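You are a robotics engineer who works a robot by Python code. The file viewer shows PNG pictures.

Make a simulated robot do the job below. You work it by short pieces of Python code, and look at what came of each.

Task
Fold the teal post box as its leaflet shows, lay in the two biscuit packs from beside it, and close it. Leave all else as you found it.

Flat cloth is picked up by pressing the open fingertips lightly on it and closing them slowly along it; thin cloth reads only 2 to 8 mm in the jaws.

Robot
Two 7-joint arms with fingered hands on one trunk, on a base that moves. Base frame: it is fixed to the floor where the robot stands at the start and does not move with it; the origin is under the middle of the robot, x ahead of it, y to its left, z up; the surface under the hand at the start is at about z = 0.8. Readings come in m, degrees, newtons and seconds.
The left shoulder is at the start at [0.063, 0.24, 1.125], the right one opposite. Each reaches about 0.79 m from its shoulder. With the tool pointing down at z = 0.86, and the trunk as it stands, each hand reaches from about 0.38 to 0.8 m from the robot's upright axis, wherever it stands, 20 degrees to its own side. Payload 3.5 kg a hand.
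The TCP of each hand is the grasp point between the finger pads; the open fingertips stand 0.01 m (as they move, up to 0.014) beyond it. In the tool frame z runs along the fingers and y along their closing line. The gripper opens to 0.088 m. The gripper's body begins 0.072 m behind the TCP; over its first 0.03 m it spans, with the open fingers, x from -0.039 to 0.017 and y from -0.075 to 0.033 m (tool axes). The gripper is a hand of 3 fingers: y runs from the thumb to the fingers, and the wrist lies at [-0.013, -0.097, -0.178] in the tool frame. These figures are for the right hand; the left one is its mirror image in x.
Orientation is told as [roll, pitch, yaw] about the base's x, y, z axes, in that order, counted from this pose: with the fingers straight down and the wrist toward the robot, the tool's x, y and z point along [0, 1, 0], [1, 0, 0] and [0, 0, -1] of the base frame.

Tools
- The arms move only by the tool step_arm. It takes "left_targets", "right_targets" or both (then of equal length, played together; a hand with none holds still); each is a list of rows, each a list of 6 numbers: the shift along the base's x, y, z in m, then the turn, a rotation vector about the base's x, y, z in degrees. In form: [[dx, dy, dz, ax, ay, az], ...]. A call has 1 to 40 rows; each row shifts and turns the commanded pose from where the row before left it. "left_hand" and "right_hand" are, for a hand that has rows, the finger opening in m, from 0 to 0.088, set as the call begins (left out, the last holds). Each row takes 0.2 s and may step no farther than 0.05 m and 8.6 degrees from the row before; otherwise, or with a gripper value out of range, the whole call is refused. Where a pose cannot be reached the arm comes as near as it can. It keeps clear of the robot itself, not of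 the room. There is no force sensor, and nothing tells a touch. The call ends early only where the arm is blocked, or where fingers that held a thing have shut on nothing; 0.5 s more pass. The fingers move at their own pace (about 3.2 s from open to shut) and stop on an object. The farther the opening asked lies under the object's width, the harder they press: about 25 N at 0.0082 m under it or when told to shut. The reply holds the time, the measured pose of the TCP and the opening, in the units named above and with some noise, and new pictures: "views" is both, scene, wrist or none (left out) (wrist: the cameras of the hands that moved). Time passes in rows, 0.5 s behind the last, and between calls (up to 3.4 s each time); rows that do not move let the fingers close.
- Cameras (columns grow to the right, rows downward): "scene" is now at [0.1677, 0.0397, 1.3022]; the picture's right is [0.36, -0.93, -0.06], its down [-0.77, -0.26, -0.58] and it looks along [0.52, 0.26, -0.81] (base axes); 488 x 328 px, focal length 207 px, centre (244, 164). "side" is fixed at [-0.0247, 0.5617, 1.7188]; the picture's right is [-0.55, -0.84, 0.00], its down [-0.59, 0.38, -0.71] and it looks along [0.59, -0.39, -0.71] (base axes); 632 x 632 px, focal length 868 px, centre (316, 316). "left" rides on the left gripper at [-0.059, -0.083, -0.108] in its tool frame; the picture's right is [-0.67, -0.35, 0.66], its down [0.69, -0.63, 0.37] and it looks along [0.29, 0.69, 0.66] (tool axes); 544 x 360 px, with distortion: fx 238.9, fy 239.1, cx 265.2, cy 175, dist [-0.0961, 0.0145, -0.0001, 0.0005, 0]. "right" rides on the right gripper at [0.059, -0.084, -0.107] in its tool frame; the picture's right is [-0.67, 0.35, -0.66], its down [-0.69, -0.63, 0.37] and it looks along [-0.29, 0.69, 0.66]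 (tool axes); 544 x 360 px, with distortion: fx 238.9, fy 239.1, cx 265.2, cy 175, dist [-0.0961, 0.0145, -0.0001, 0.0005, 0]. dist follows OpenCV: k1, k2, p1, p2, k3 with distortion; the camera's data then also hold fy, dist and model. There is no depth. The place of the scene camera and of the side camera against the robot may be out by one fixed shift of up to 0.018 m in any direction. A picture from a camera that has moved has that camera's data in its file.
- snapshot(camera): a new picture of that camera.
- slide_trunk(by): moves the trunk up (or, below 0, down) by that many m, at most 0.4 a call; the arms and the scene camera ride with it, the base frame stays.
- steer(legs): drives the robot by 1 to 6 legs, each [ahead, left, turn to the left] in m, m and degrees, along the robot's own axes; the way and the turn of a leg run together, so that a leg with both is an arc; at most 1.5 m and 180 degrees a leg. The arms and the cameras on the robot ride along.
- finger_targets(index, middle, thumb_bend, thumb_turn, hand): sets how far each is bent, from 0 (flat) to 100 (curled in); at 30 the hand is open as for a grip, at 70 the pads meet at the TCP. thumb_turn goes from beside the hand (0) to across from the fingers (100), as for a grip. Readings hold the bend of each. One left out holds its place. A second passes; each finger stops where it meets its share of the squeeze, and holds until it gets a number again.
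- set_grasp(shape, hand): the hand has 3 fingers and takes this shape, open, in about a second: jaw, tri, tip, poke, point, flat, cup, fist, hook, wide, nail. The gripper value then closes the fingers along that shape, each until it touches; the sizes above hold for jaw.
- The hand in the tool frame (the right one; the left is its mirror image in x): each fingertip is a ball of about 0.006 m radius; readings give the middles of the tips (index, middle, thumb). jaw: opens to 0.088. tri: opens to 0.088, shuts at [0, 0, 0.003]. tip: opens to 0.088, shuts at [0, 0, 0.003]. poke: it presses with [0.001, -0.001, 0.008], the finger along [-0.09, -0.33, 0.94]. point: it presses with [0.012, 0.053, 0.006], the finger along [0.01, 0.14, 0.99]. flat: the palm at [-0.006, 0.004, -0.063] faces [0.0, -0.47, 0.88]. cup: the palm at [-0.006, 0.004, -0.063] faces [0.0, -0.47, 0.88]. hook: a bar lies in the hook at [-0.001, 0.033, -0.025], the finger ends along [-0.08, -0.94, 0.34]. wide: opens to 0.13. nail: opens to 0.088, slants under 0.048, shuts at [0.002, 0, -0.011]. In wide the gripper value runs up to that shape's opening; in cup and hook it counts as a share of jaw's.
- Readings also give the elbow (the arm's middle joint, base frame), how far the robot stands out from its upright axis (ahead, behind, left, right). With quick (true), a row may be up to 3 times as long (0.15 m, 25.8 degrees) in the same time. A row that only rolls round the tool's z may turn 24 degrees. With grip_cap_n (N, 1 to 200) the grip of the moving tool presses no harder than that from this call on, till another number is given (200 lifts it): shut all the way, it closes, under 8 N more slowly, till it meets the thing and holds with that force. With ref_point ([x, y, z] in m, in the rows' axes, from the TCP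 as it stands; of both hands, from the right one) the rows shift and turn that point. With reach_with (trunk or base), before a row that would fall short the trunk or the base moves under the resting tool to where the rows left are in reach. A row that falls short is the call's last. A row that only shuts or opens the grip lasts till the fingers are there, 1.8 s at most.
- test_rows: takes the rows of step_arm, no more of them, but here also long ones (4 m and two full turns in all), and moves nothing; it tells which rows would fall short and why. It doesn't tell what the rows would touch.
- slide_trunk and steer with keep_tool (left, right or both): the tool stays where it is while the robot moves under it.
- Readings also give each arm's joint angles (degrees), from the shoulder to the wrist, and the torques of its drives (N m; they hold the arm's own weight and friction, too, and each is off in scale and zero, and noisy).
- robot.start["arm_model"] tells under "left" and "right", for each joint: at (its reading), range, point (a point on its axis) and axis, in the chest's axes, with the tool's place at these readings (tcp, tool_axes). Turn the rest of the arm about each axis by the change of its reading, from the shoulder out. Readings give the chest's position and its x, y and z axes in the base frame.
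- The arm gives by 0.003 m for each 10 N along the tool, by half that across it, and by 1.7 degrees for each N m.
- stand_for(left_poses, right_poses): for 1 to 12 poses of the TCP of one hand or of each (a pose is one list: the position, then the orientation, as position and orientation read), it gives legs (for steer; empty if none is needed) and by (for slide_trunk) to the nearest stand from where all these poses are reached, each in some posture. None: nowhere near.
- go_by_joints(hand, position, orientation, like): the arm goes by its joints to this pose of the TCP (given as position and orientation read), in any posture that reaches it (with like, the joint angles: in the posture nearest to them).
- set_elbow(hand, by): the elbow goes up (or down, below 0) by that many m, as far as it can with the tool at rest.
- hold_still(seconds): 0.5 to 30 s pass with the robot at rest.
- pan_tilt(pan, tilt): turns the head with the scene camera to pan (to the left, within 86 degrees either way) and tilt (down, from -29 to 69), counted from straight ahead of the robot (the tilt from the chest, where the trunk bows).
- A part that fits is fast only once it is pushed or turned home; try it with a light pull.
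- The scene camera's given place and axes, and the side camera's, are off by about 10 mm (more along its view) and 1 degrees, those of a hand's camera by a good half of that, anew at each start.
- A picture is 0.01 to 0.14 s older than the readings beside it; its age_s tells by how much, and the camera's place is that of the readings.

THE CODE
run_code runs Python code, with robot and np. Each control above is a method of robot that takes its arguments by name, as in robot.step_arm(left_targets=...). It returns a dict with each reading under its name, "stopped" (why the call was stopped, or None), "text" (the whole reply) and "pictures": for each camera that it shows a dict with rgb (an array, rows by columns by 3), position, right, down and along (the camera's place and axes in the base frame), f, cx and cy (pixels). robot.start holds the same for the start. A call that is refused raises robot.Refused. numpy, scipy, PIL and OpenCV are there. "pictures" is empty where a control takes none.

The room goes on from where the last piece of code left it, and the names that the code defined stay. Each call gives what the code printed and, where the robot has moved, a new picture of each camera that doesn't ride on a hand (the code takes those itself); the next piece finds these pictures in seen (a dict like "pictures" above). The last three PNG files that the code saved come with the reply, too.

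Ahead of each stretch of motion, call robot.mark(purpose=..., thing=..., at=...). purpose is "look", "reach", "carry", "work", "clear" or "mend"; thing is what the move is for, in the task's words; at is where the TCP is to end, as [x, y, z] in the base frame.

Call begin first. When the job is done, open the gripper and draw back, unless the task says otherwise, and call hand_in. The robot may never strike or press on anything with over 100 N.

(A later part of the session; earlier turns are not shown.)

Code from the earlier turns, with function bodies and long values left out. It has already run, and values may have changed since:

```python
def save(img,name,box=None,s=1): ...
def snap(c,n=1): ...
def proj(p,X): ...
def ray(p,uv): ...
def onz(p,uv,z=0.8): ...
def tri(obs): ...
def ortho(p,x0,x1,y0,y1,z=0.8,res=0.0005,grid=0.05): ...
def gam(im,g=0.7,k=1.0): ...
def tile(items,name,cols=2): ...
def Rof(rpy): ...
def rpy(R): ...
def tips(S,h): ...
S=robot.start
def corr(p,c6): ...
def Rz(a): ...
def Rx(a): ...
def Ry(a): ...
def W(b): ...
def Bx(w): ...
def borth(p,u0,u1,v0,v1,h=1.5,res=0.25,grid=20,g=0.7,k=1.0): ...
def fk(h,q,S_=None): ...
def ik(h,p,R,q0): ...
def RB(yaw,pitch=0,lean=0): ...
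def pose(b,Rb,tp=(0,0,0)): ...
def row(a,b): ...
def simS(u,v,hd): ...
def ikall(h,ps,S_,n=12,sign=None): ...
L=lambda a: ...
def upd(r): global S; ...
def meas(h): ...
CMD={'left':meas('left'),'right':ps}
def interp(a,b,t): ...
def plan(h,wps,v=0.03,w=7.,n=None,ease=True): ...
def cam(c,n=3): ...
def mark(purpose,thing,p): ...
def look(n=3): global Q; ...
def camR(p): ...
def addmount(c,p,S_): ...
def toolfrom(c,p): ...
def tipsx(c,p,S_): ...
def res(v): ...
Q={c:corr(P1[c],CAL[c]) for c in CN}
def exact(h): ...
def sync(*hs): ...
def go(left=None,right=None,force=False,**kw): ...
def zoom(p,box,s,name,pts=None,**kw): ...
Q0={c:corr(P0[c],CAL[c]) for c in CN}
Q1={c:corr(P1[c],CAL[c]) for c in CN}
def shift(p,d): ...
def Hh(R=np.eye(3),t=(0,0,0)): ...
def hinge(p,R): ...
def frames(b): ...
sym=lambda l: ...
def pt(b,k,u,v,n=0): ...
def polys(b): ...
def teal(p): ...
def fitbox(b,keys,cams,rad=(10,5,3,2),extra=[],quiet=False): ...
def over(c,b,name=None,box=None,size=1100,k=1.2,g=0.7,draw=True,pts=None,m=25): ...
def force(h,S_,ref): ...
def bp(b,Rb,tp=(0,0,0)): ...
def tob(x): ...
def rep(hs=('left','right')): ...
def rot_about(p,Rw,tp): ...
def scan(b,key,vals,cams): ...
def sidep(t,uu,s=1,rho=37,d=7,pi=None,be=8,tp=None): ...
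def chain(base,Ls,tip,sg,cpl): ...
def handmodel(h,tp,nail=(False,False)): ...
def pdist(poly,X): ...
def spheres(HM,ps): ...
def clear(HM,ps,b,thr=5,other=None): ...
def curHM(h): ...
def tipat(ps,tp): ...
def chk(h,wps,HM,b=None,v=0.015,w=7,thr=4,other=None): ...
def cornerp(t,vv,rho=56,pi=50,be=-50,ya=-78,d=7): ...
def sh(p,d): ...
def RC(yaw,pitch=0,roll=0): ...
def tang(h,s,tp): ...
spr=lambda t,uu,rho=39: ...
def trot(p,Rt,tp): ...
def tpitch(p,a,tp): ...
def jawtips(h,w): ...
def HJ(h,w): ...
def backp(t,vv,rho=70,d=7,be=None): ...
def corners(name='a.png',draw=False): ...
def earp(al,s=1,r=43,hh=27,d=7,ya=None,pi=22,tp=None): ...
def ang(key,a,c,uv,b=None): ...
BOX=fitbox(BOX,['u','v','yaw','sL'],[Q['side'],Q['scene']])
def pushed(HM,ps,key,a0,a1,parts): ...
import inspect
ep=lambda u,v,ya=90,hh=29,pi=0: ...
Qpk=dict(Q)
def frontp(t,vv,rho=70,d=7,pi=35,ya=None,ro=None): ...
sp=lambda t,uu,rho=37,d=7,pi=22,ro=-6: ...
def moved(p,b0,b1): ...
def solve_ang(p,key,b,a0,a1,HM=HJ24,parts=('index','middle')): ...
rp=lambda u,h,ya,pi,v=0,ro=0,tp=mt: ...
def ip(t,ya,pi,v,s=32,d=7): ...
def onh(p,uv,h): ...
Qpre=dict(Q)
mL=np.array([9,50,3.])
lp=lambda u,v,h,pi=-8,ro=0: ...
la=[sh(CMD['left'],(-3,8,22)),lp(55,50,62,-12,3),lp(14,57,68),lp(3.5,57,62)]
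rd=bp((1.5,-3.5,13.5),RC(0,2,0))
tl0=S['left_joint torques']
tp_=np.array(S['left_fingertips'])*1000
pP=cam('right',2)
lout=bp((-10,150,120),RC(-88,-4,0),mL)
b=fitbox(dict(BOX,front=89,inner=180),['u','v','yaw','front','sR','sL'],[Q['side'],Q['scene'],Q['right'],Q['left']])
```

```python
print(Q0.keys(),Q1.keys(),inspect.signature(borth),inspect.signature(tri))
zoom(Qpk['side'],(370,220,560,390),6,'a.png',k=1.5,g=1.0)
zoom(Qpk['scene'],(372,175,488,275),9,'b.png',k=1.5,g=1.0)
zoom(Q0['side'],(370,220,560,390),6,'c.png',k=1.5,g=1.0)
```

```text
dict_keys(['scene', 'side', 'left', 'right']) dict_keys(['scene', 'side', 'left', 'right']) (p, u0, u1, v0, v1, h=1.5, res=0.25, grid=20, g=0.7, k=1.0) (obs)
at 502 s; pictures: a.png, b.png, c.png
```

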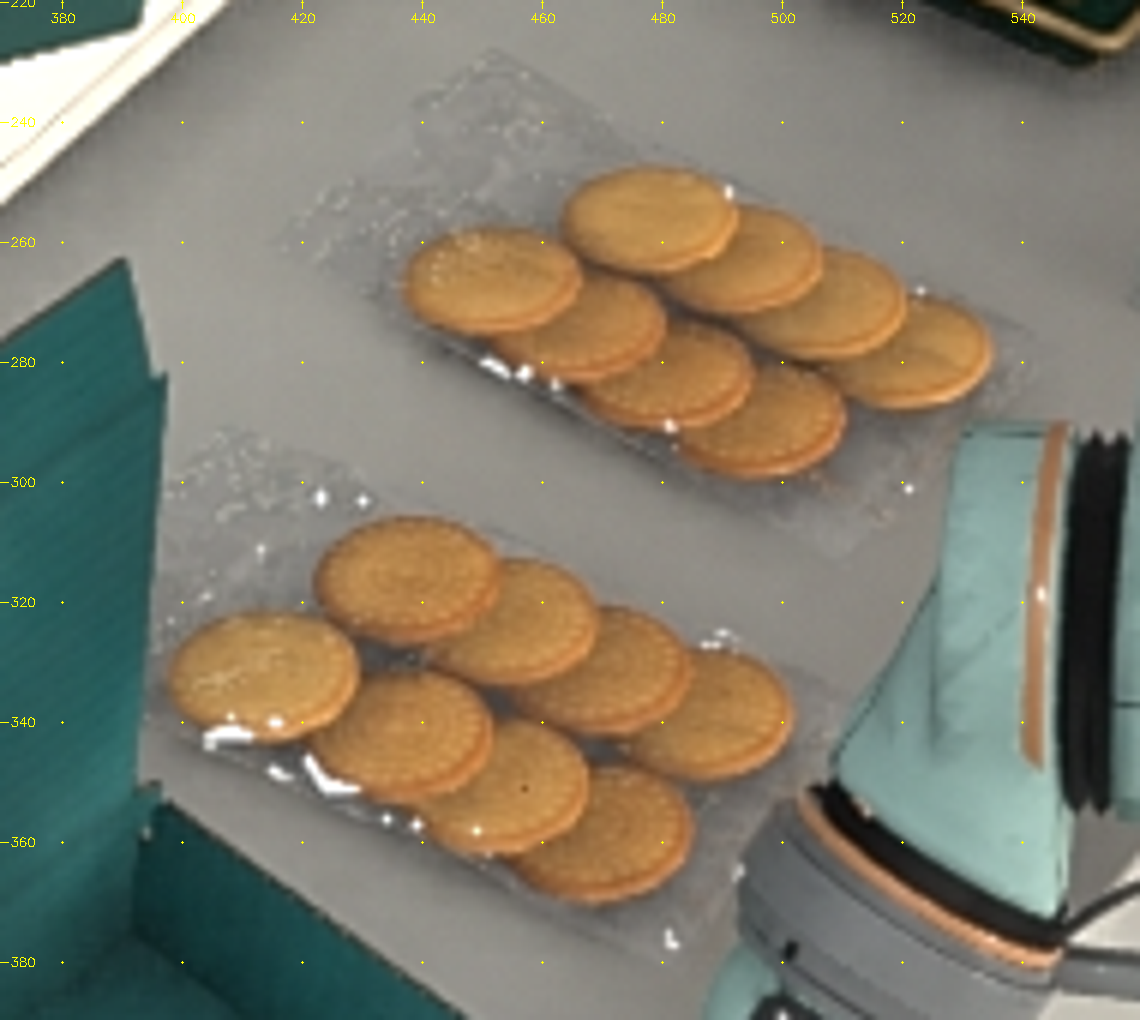

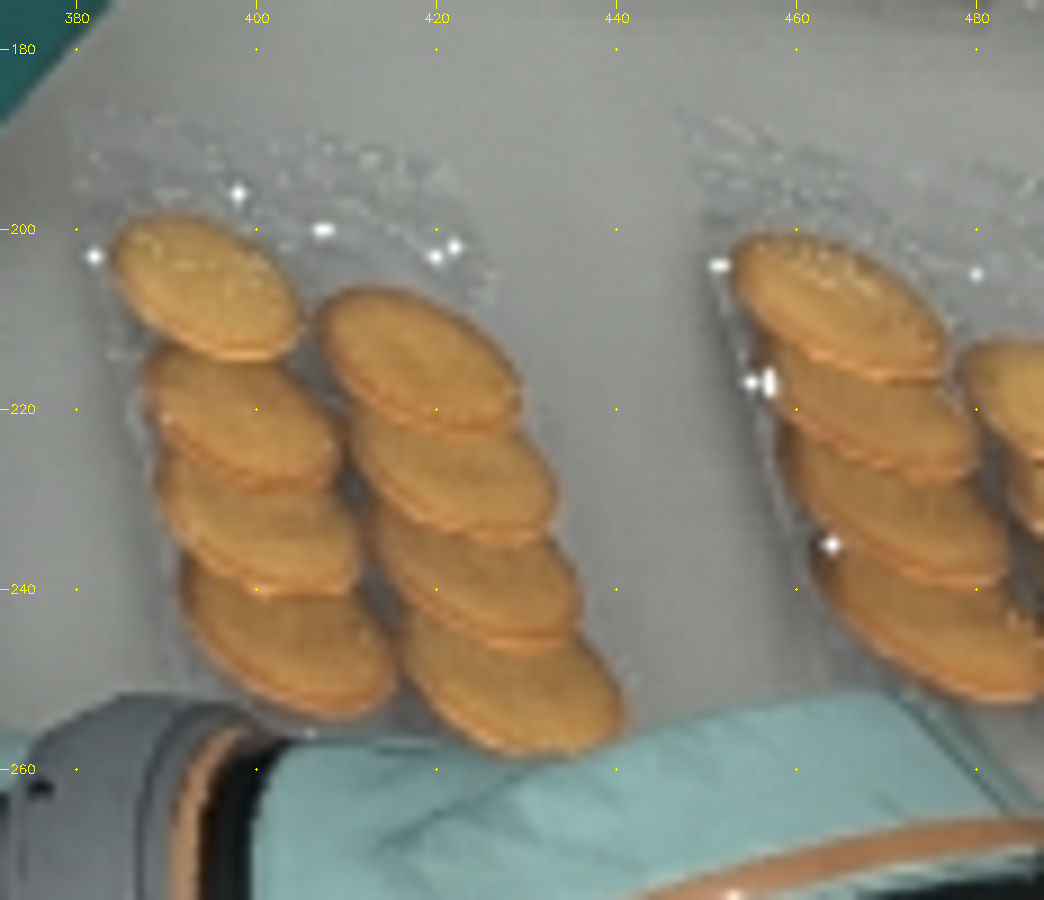

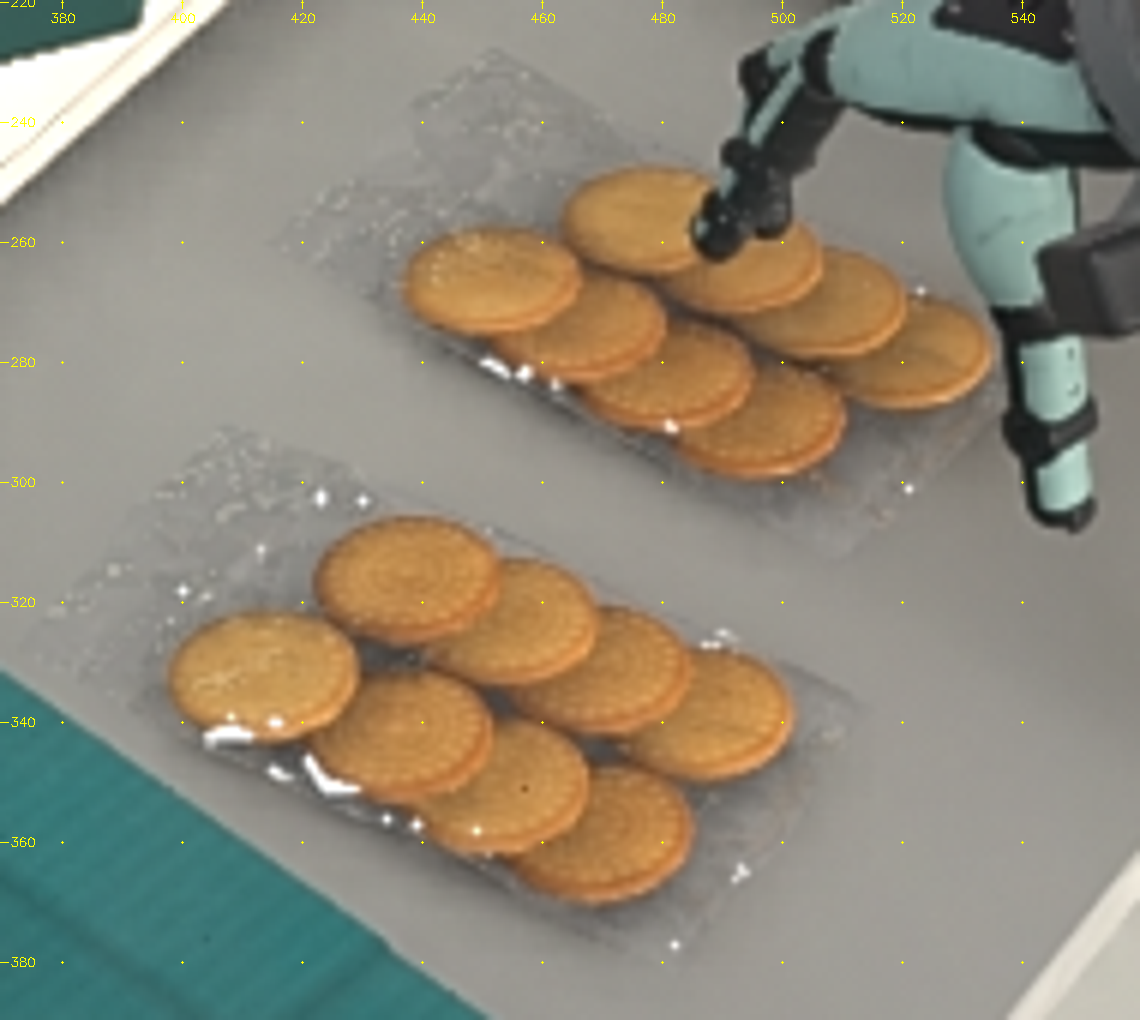

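```python
for a,c in [((413.5,331.8),(394.5,206)),((437.3,315.5),(418,214)),((451.5,265.6),(464.7,208))]:
    x=tri([(Qpk['side'],a),(Qpk['scene'],c)]); print(x if isinstance(x,tuple) else '', Bx(x[0] if isinstance(x,tuple) else x))
def enh(im,lo,hi): return np.clip((im.astype(float)-lo)/(hi-lo),0,1)*255
o1=borth(Q0['side'],-80,220,-470,-140,h=8,res=0.3,g=1,k=1); o2=borth(Q1['scene'],-80,220,-470,-140,h=8,res=0.3,g=1,k=1)
o1=np.asarray(o1);o2=np.asarray(o2)
m=np.median(o1); save(enh(o1,m-35,m+35),'a.png'); 
o2=np.asarray(borth(Qpre['scene'],-80,220,-470,-140,h=8,res=0.3,g=1,k=1))
m=np.median(o2[o2>20]); save(enh(o2,m-45,m+45),'b.png')
zoom(Qpk['left'],(95,0,195,120),9,'c.png',k=1.0,g=1.0)
```

```text
(array([ 0.6262, -0.018 ,  0.8075]), [array([0. , 0.1]), array([ 0. , -0.1])]) [  74.5432 -192.3497    7.532 ]
(array([ 0.6329, -0.0666,  0.8085]), [array([0. , 0.1]), array([ 0., -0.])]) [  70.6636 -241.2763    8.4624]
(array([ 0.7069, -0.1525,  0.8075]), [array([-0. ,  0.2]), array([ 0.1, -0.1])]) [ 124.3274 -341.0931    7.4966]
at 502 s; pictures: a.png, b.png, c.png
```

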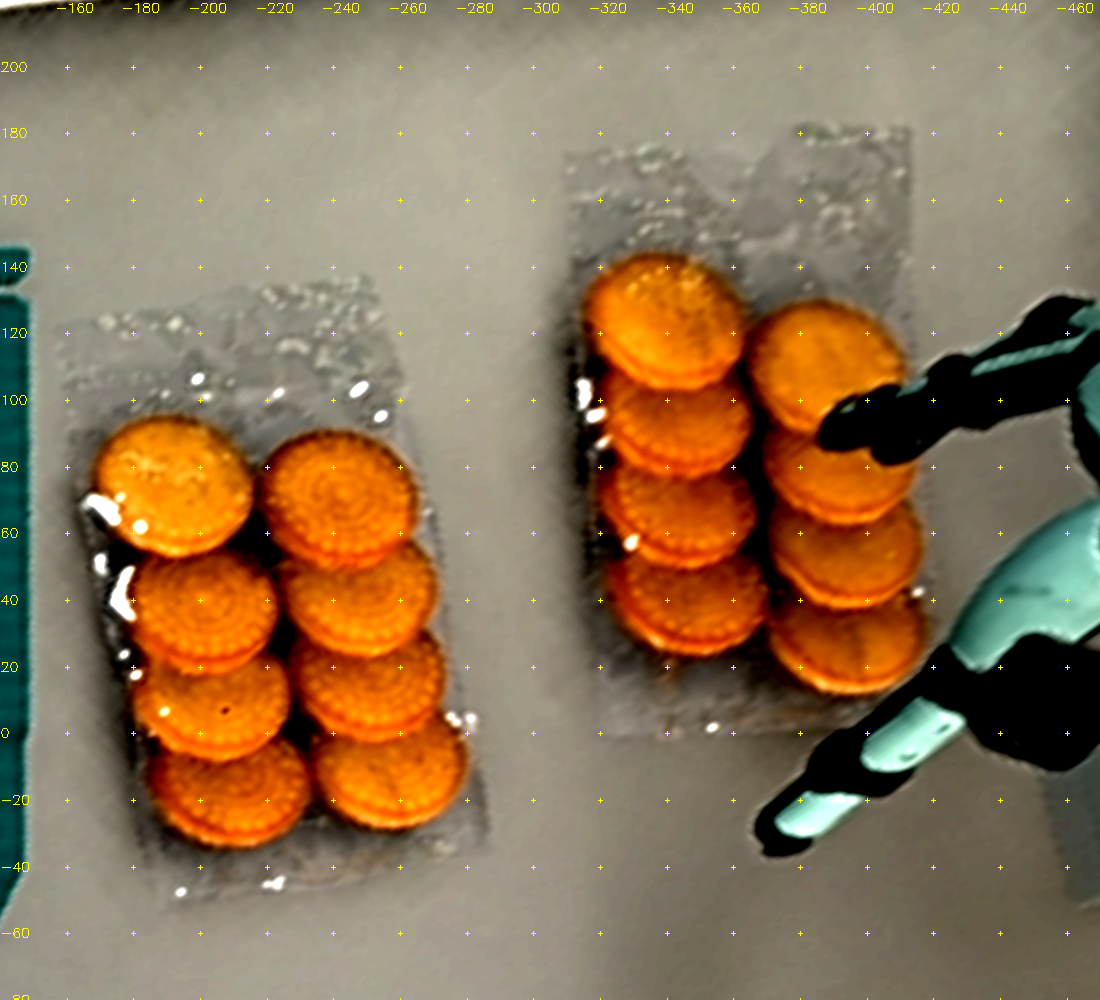

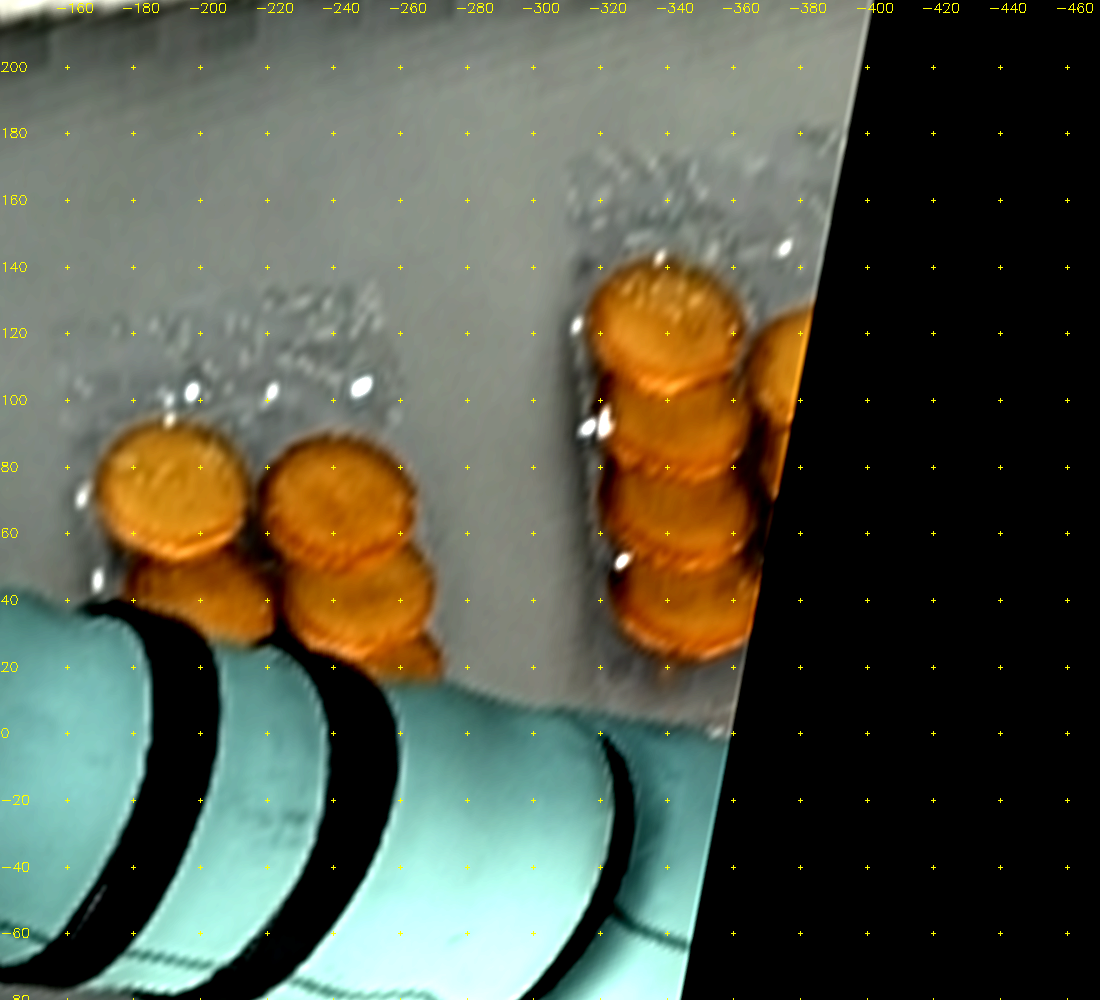

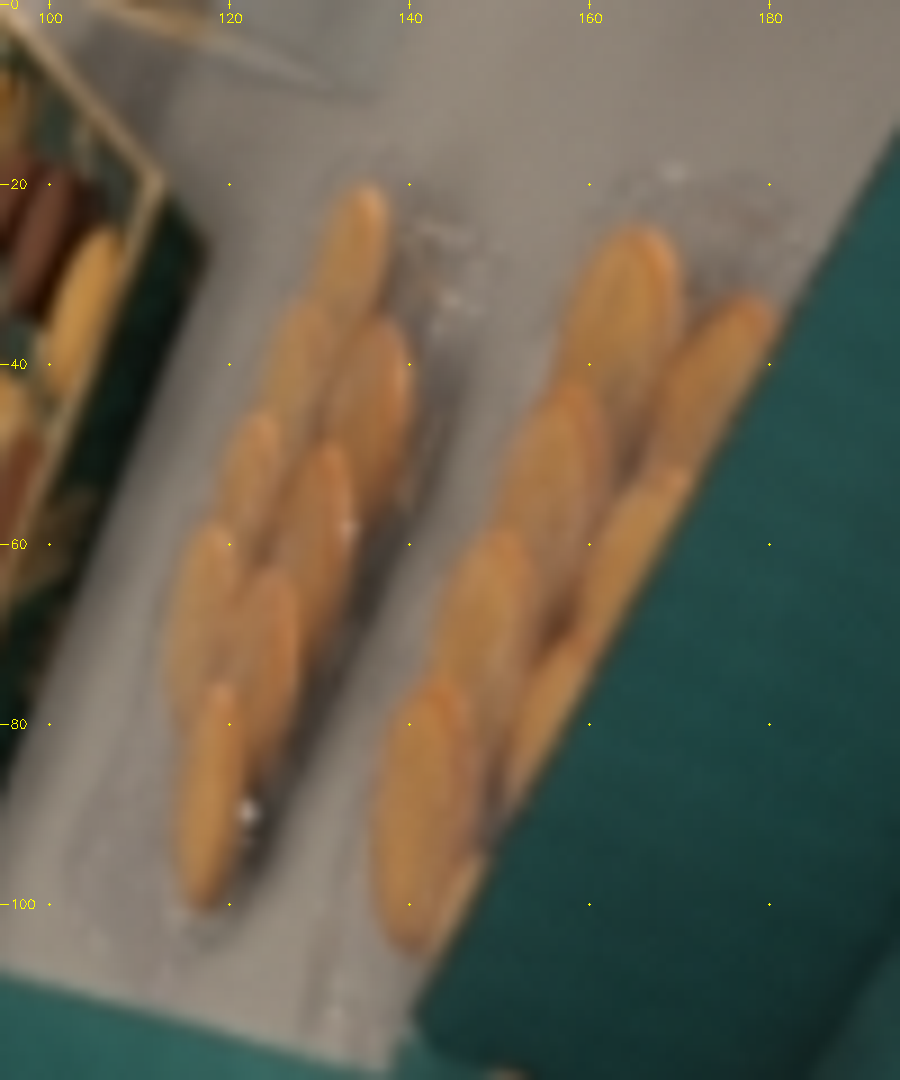

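```python
P1=np.array([30,-223.3]); Y1=100.6
P2=np.array([76,-366.]); Y2=93.2
up1=pose((*P1,42),RC(Y1,0,0))
pa=[bp((0,-8,72),RC(4,2,0)),pose((26,-120,92),RC(55,1,0)),pose((30,-212,72),RC(95,0,0)),up1]
chk('right',pa,HJ('right',60),BOX); chk('right',pa,HJ('right',114),BOX)
go(right=pa+[pose((*P1,5),RC(Y1,0,0))],test=True)
mark('reach','first biscuit pack',pose((*P1,5),RC(Y1,0,0)))
go(right=pa,rh=0.114,v=0.025)
look(3)
def rect(c,y,h,l0=-75,l1=103,w=50):
    R_=Rz(y-90)[:2,:2]; out=[]
    cs=[(l0,-w),(l1,-w),(l1,w),(l0,w)]
    for a,b_ in zip(cs,cs[1:]+cs[:1]): out+=[(*(c+R_@x),h) for x in np.linspace(a,b_,5)[:-1]]
    return np.array(out)
zoom(Q['right'],(0,0,544,360),2.2,'a.png',pts=proj(Q['right'],W(rect(P1,Y1,8))),k=1.2,g=1)
over('side',BOX,'b.png',draw=False); over('scene',BOX,'c.png',draw=False)
```

```text
20 every row is in reach
right fingertips at the last pose, as now bent (base frame): [[0.573, -0.032, 0.801], [0.586, -0.026, 0.801], [0.602, -0.088, 0.802]]
["right joints allow a turn about the tool's z of: [140.0, -200.0]"]
rows 19 t 509.4
right err [-0.5 -1.8  1.1] [ 0.1 -0.   0.1] w 0.1145 [21.0, 21.0, 0.0, 100.0] 
   tips(box) [[-34.3, -176.1, 49.5], [-20.7, -173.4, 48.9], [-19.0, -300.8, 48.8]] in tool [[4.8, 61.6, -6.3], [-9.0, 63.1, -5.7], [0.2, -64.0, -5.9]] 
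   q [45.7, 59.4, -37.5, 97.7, 128.5, -90.9, -39.4] tq [9.48, 7.14, 4.81, 2.06, 0.3, 0.22, 0.05]
at 517 s; pictures: scene, side, a.png, b.png, c.png
```

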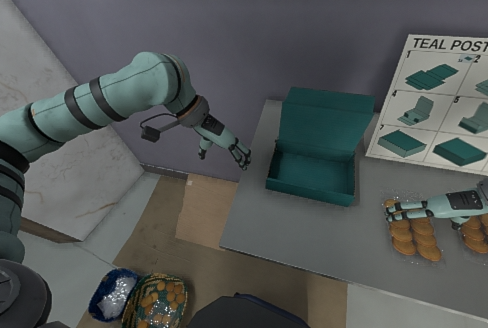

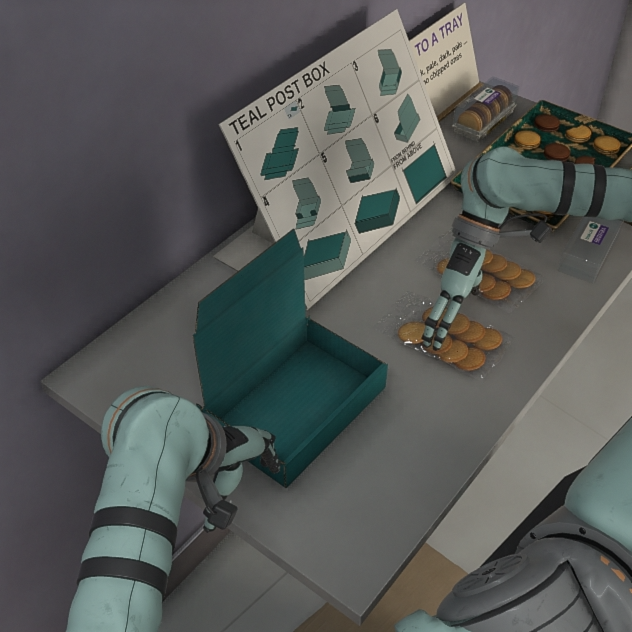

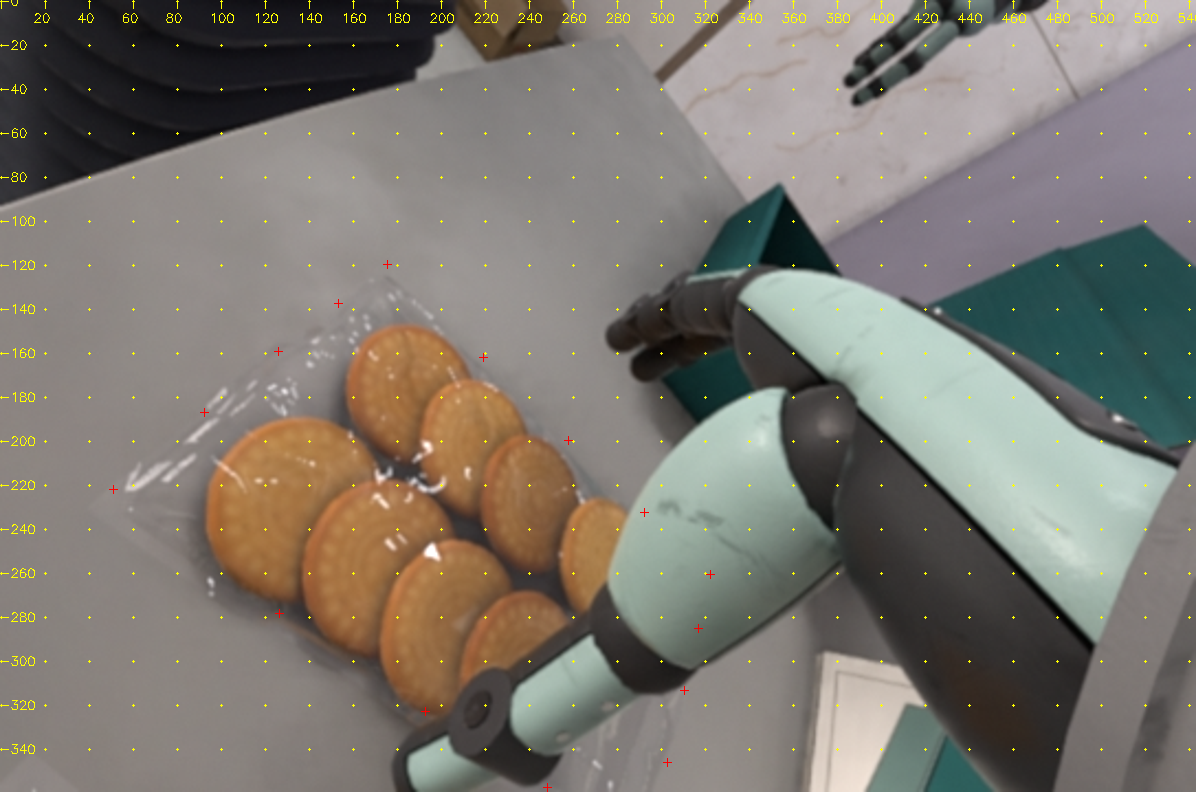

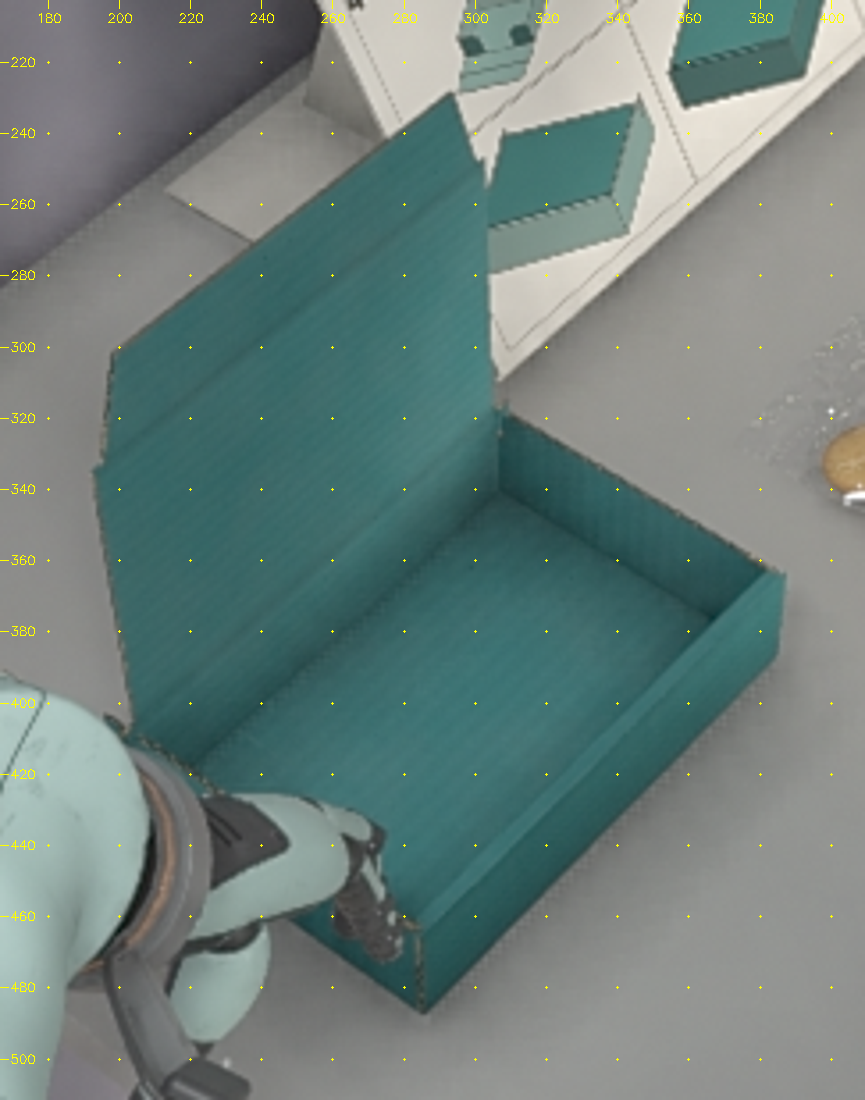

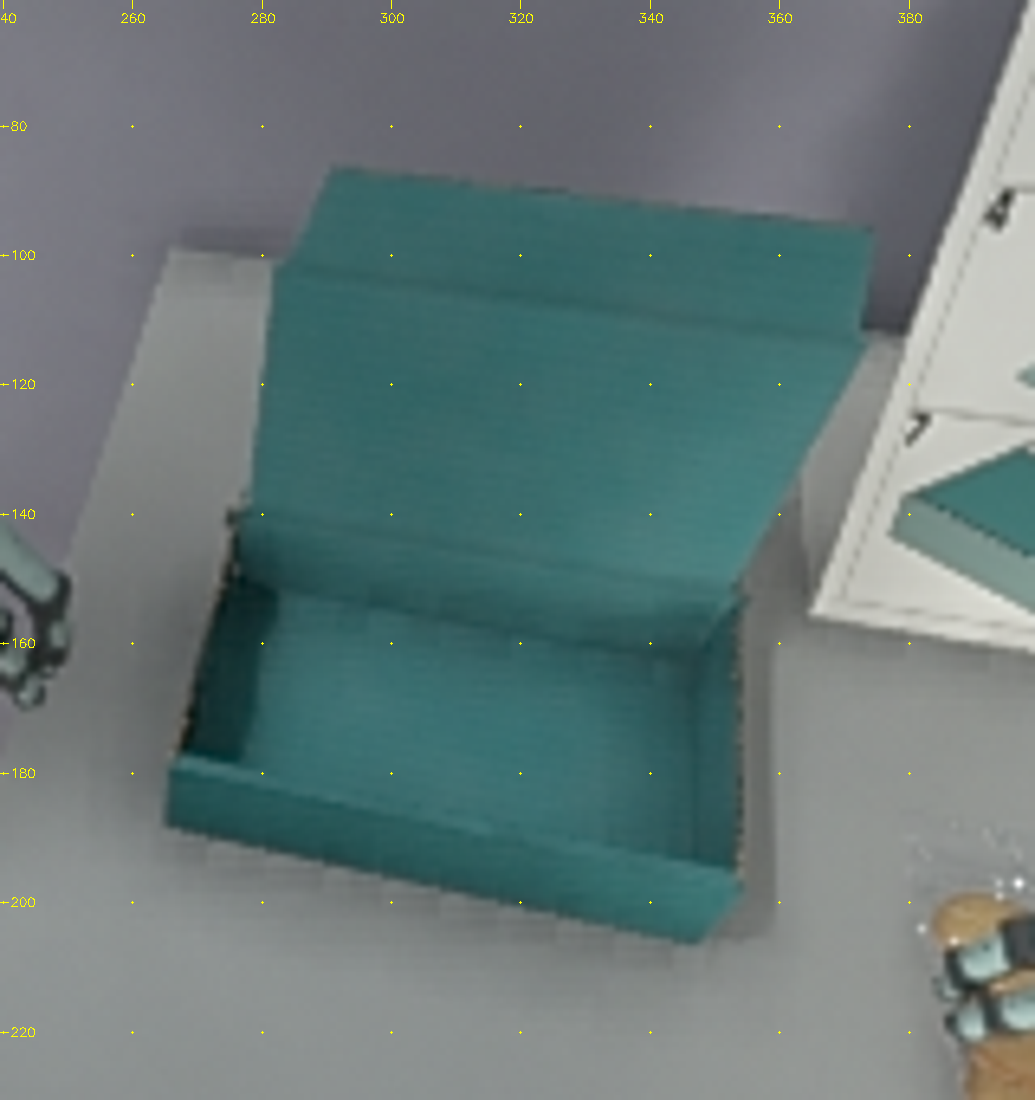

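```python
Qemp=dict(Q)
b=fitbox(BOX,['u','v','yaw','front','sR','sL','lid'],[Q['side'],Q['scene'],Q['right'],Q['left']]); BOX.update(b)
g1=pose((*P1,6.0),RC(Y1,0,0))
go(right=[g1],v=0.012); tq0=S['right_joint torques']
go(right=[],rh=0.07,nmin=1,pad=5,grip_cap_n=6); print(force('right',S,tq0))
look(2)
zoom(Q['right'],(0,0,544,360),2.2,'a.png',pts=proj(Q['right'],W(rect(P1,Y1,5))),k=1.2,g=1)
zoom(Q['side'],(370,240,560,390),6,'b.png',k=1.5,g=1.0)
```

```text
{'u': 28.9, 'v': 13.4, 'yaw': 5.7, 'front': 88.4, 'sR': 91.3, 'sL': 91.9, 'lid': -1.0} n 911 med 0.4
["right joints allow a turn about the tool's z of: [180.0, -200.0]"]
rows 4 t 520.1
right err [-0.5 -1.   1.9] [ 0.1 -0.1  0.2] w 0.1145 [21.0, 21.0, 0.0, 100.0] 
   tips(box) [[-33.2, -175.7, 14.3], [-19.6, -173.0, 13.7], [-17.3, -300.4, 13.7]] in tool [[4.8, 61.6, -6.3], [-9.0, 63.1, -5.7], [0.2, -64.0, -5.9]] 
   q [43.0, 56.4, -38.1, 94.5, 124.7, -89.1, -43.4] tq [9.07, 6.46, 4.95, 1.59, 0.31, 0.22, -0.04]
["right joints allow a turn about the tool's z of: [180.0, -200.0]"]
rows 1 t 524.2
right err [-0.4 -0.2  3.5] [ 0.4 -0.2  0.2] w 0.0689 [42.0, 40.0, 37.0, 99.0] 
   tips(box) [[-31.0, -200.1, 6.0], [-17.6, -196.0, 6.4], [-19.7, -276.9, 6.9]] in tool [[5.2, 36.3, 3.7], [-8.6, 39.2, 3.3], [0.7, -41.2, 2.4]] 
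   q [43.1, 56.5, -38.0, 94.6, 125.0, -89.1, -43.4] tq [7.75, 6.31, 3.54, 0.63, -0.31, -0.27, -0.14]
[-1.2536  0.155   5.0728]
at 529 s; pictures: scene, side, a.png, b.png
```

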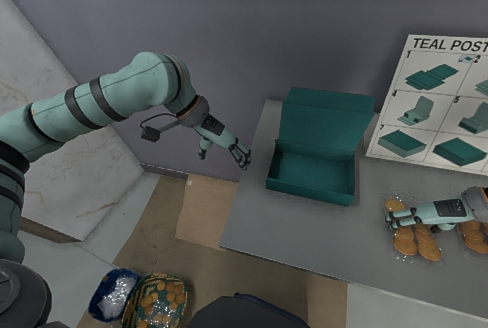

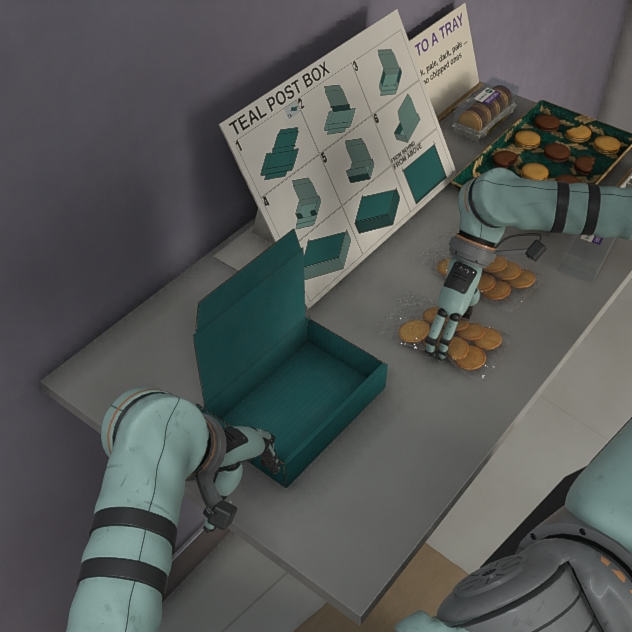

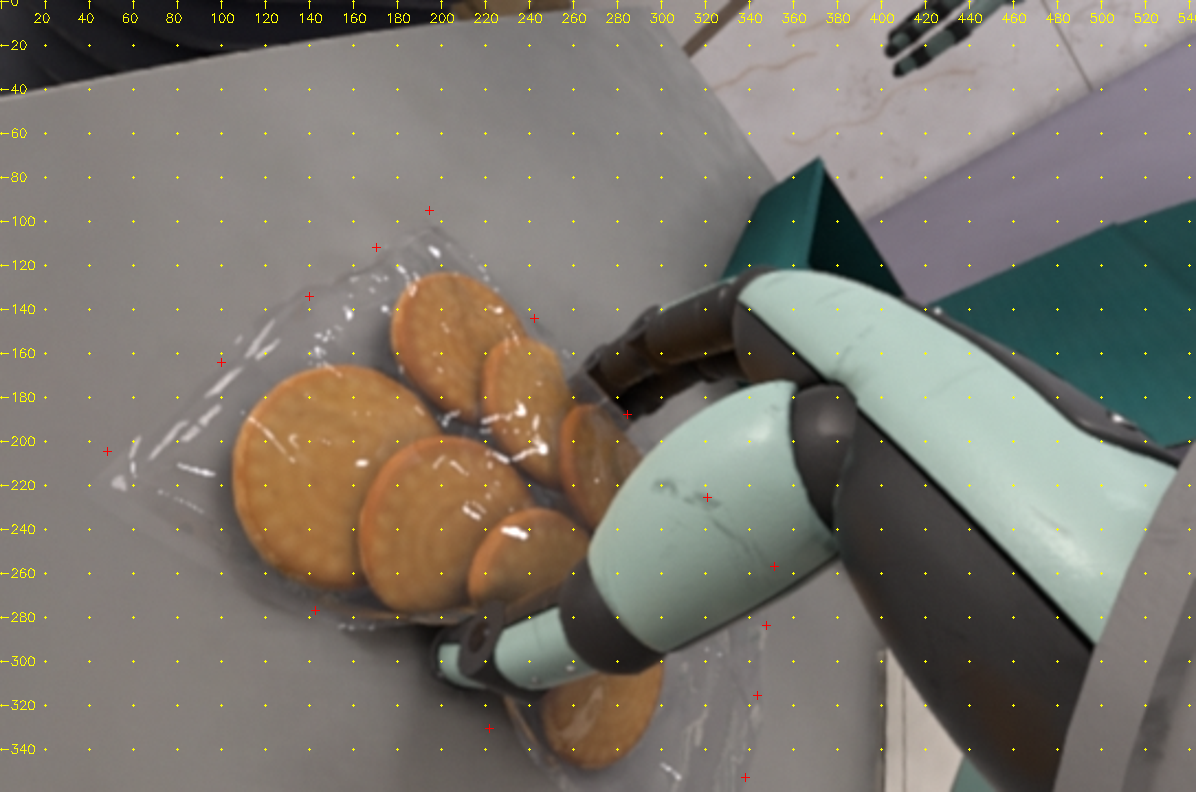

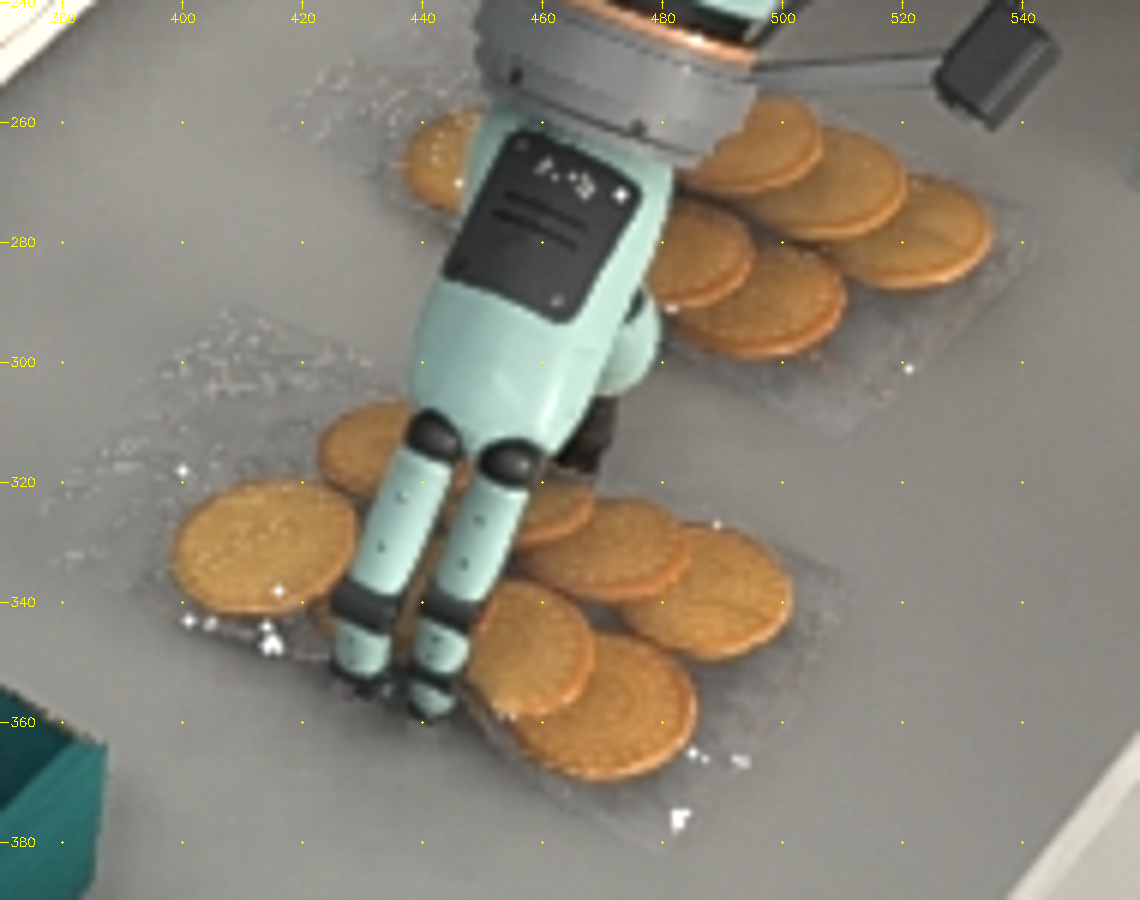

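```python
place1=bp((72,14,10),RC(0,0,0))
mark('carry','first biscuit pack',place1)
go(right=[shift(g1,(0,0,30))],v=0.006); print(force('right',S,tq0))
look(1)
zoom(Q['right'],(0,0,544,360),2.2,'a.png',k=1.2,g=1)
tile([(Q['side'],(370,260,530,390),5,dict(k=1.5,g=1.0)),(Q['scene'],(370,180,470,275),6,dict(k=1.5,g=1.0)),(Q['left'],(170,20,280,110),6,dict(k=1.,g=1.0))],'b.png')
```

```text
["right joints allow a turn about the tool's z of: [140.0, -200.0]"]
rows 7 t 532.2
right err [ 0.7 -0.7  0.5] [ 0.1 -0.1  0.1] w 0.0666 [42.0, 41.0, 38.0, 98.0] 
   tips(box) [[-29.7, -199.7, 32.1], [-16.0, -197.6, 33.9], [-17.5, -278.4, 33.1]] in tool [[4.8, 37.3, 4.5], [-9.0, 38.2, 2.7], [-0.4, -42.2, 3.4]] 
   q [45.4, 58.9, -37.8, 97.2, 127.7, -90.5, -40.0] tq [9.99, 6.78, 5.83, 1.5, 0.37, 0.23, 0.01]
[-0.9392  0.4283 -1.9037]
at 535 s; pictures: scene, side, a.png, b.png
```

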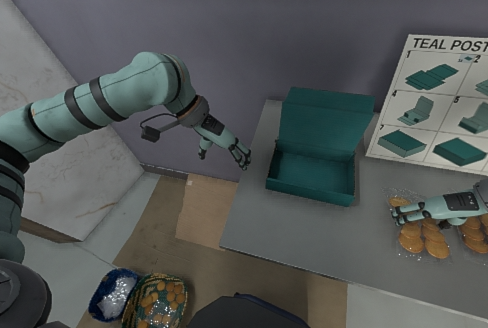

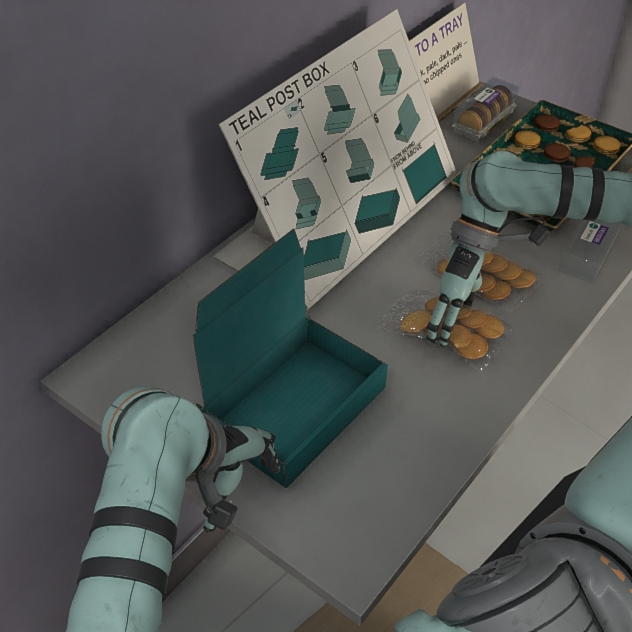

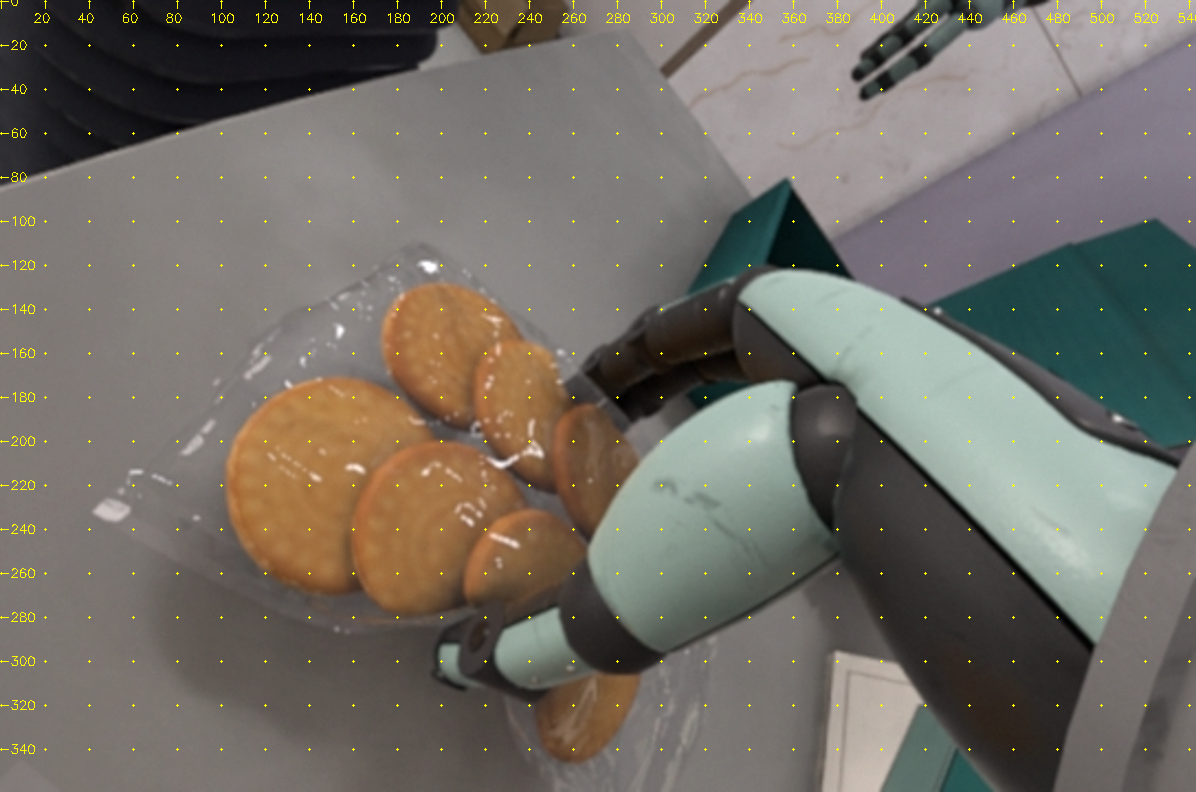

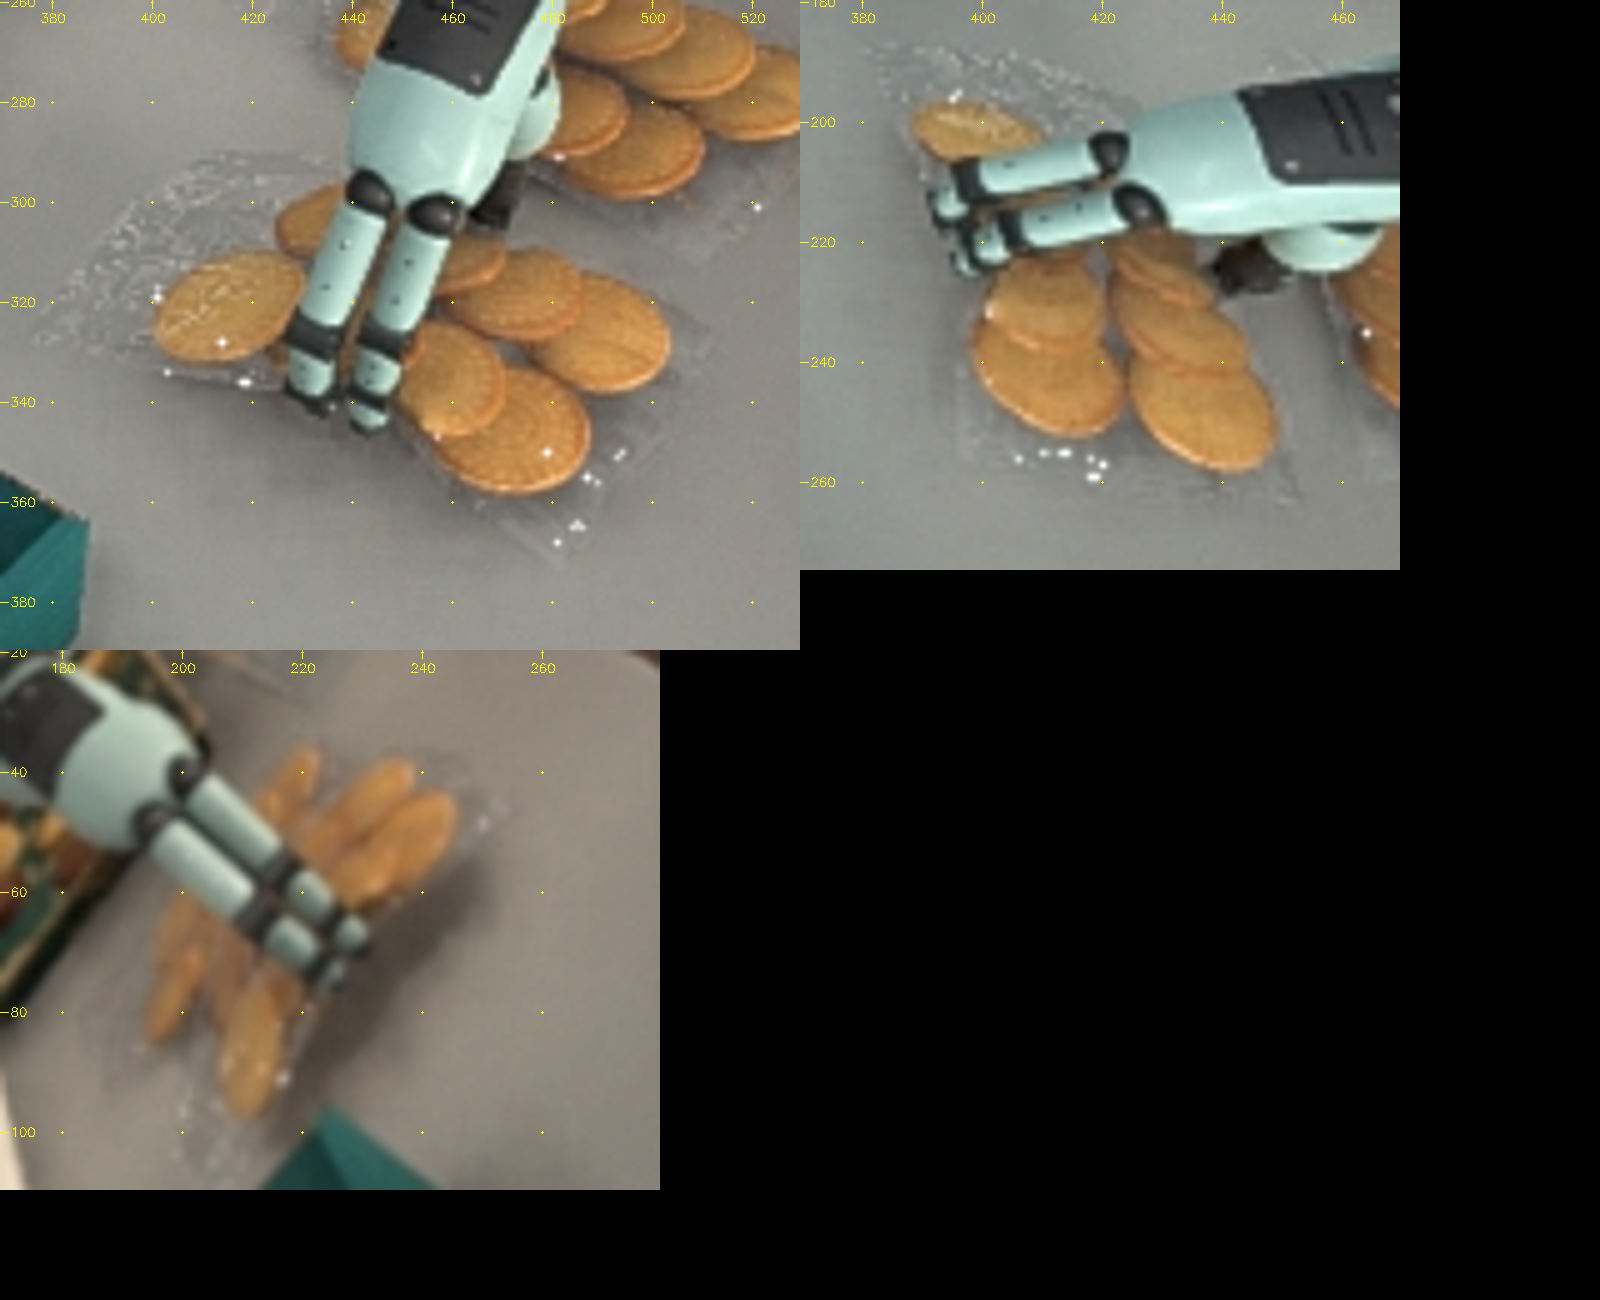

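```python
hov=bp((71,13,76),RC(0,0,0))
ca=[pose((34,-212,66),RC(92,0,0)),pose((45,-175,86),RC(65,0,0)),pose((62,-115,90),RC(38,0,0)),pose((87,-30,88),RC(12,0,0)),bp((71,8,84),RC(0,0,0)),hov]
go(right=ca+[place1],test=True)
go(right=ca,v=0.018,w=5.5)
look(1)
def trect(ps,z=6,l0=75,l1=-103,w=50): return np.array([Bx(ps[0]+ps[1]@np.array([x,y,z])/1000) for x in (l0,l1) for y in (-w,0,w)])
over('right',BOX,'a.png',pts=trect(hov),g=0.9); over('side',BOX,'b.png',pts=trect(hov),box=(200,280,420,500),g=0.9,k=1.5); over('left',BOX,'c.png',pts=trect(hov),g=0.9)
```

```text
21 every row is in reach
right fingertips at the last pose, as now bent (base frame): [[0.634, 0.225, 0.807], [0.639, 0.212, 0.808], [0.561, 0.195, 0.808]]
["right joints allow a turn about the tool's z of: [40.0, -140.0]"]
rows 24 t 543.4
right err [-1.2 -1.6  0.4] [-0.4  0.   0.5] w 0.0706 [39.0, 39.0, 38.0, 98.0] 
   tips(box) [[109.8, 16.9, 72.0], [109.5, 2.9, 73.4], [27.4, 10.8, 73.0]] in tool [[5.1, 40.2, 4.3], [-8.9, 39.8, 3.0], [-0.4, -42.2, 3.4]] 
   q [70.7, 20.3, -58.6, 95.4, 64.2, -110.4, 105.9] tq [11.97, 1.89, 4.9, 2.75, -0.35, 0.04, -0.04]
at 546 s; pictures: scene, side, a.png, b.png, c.png
```

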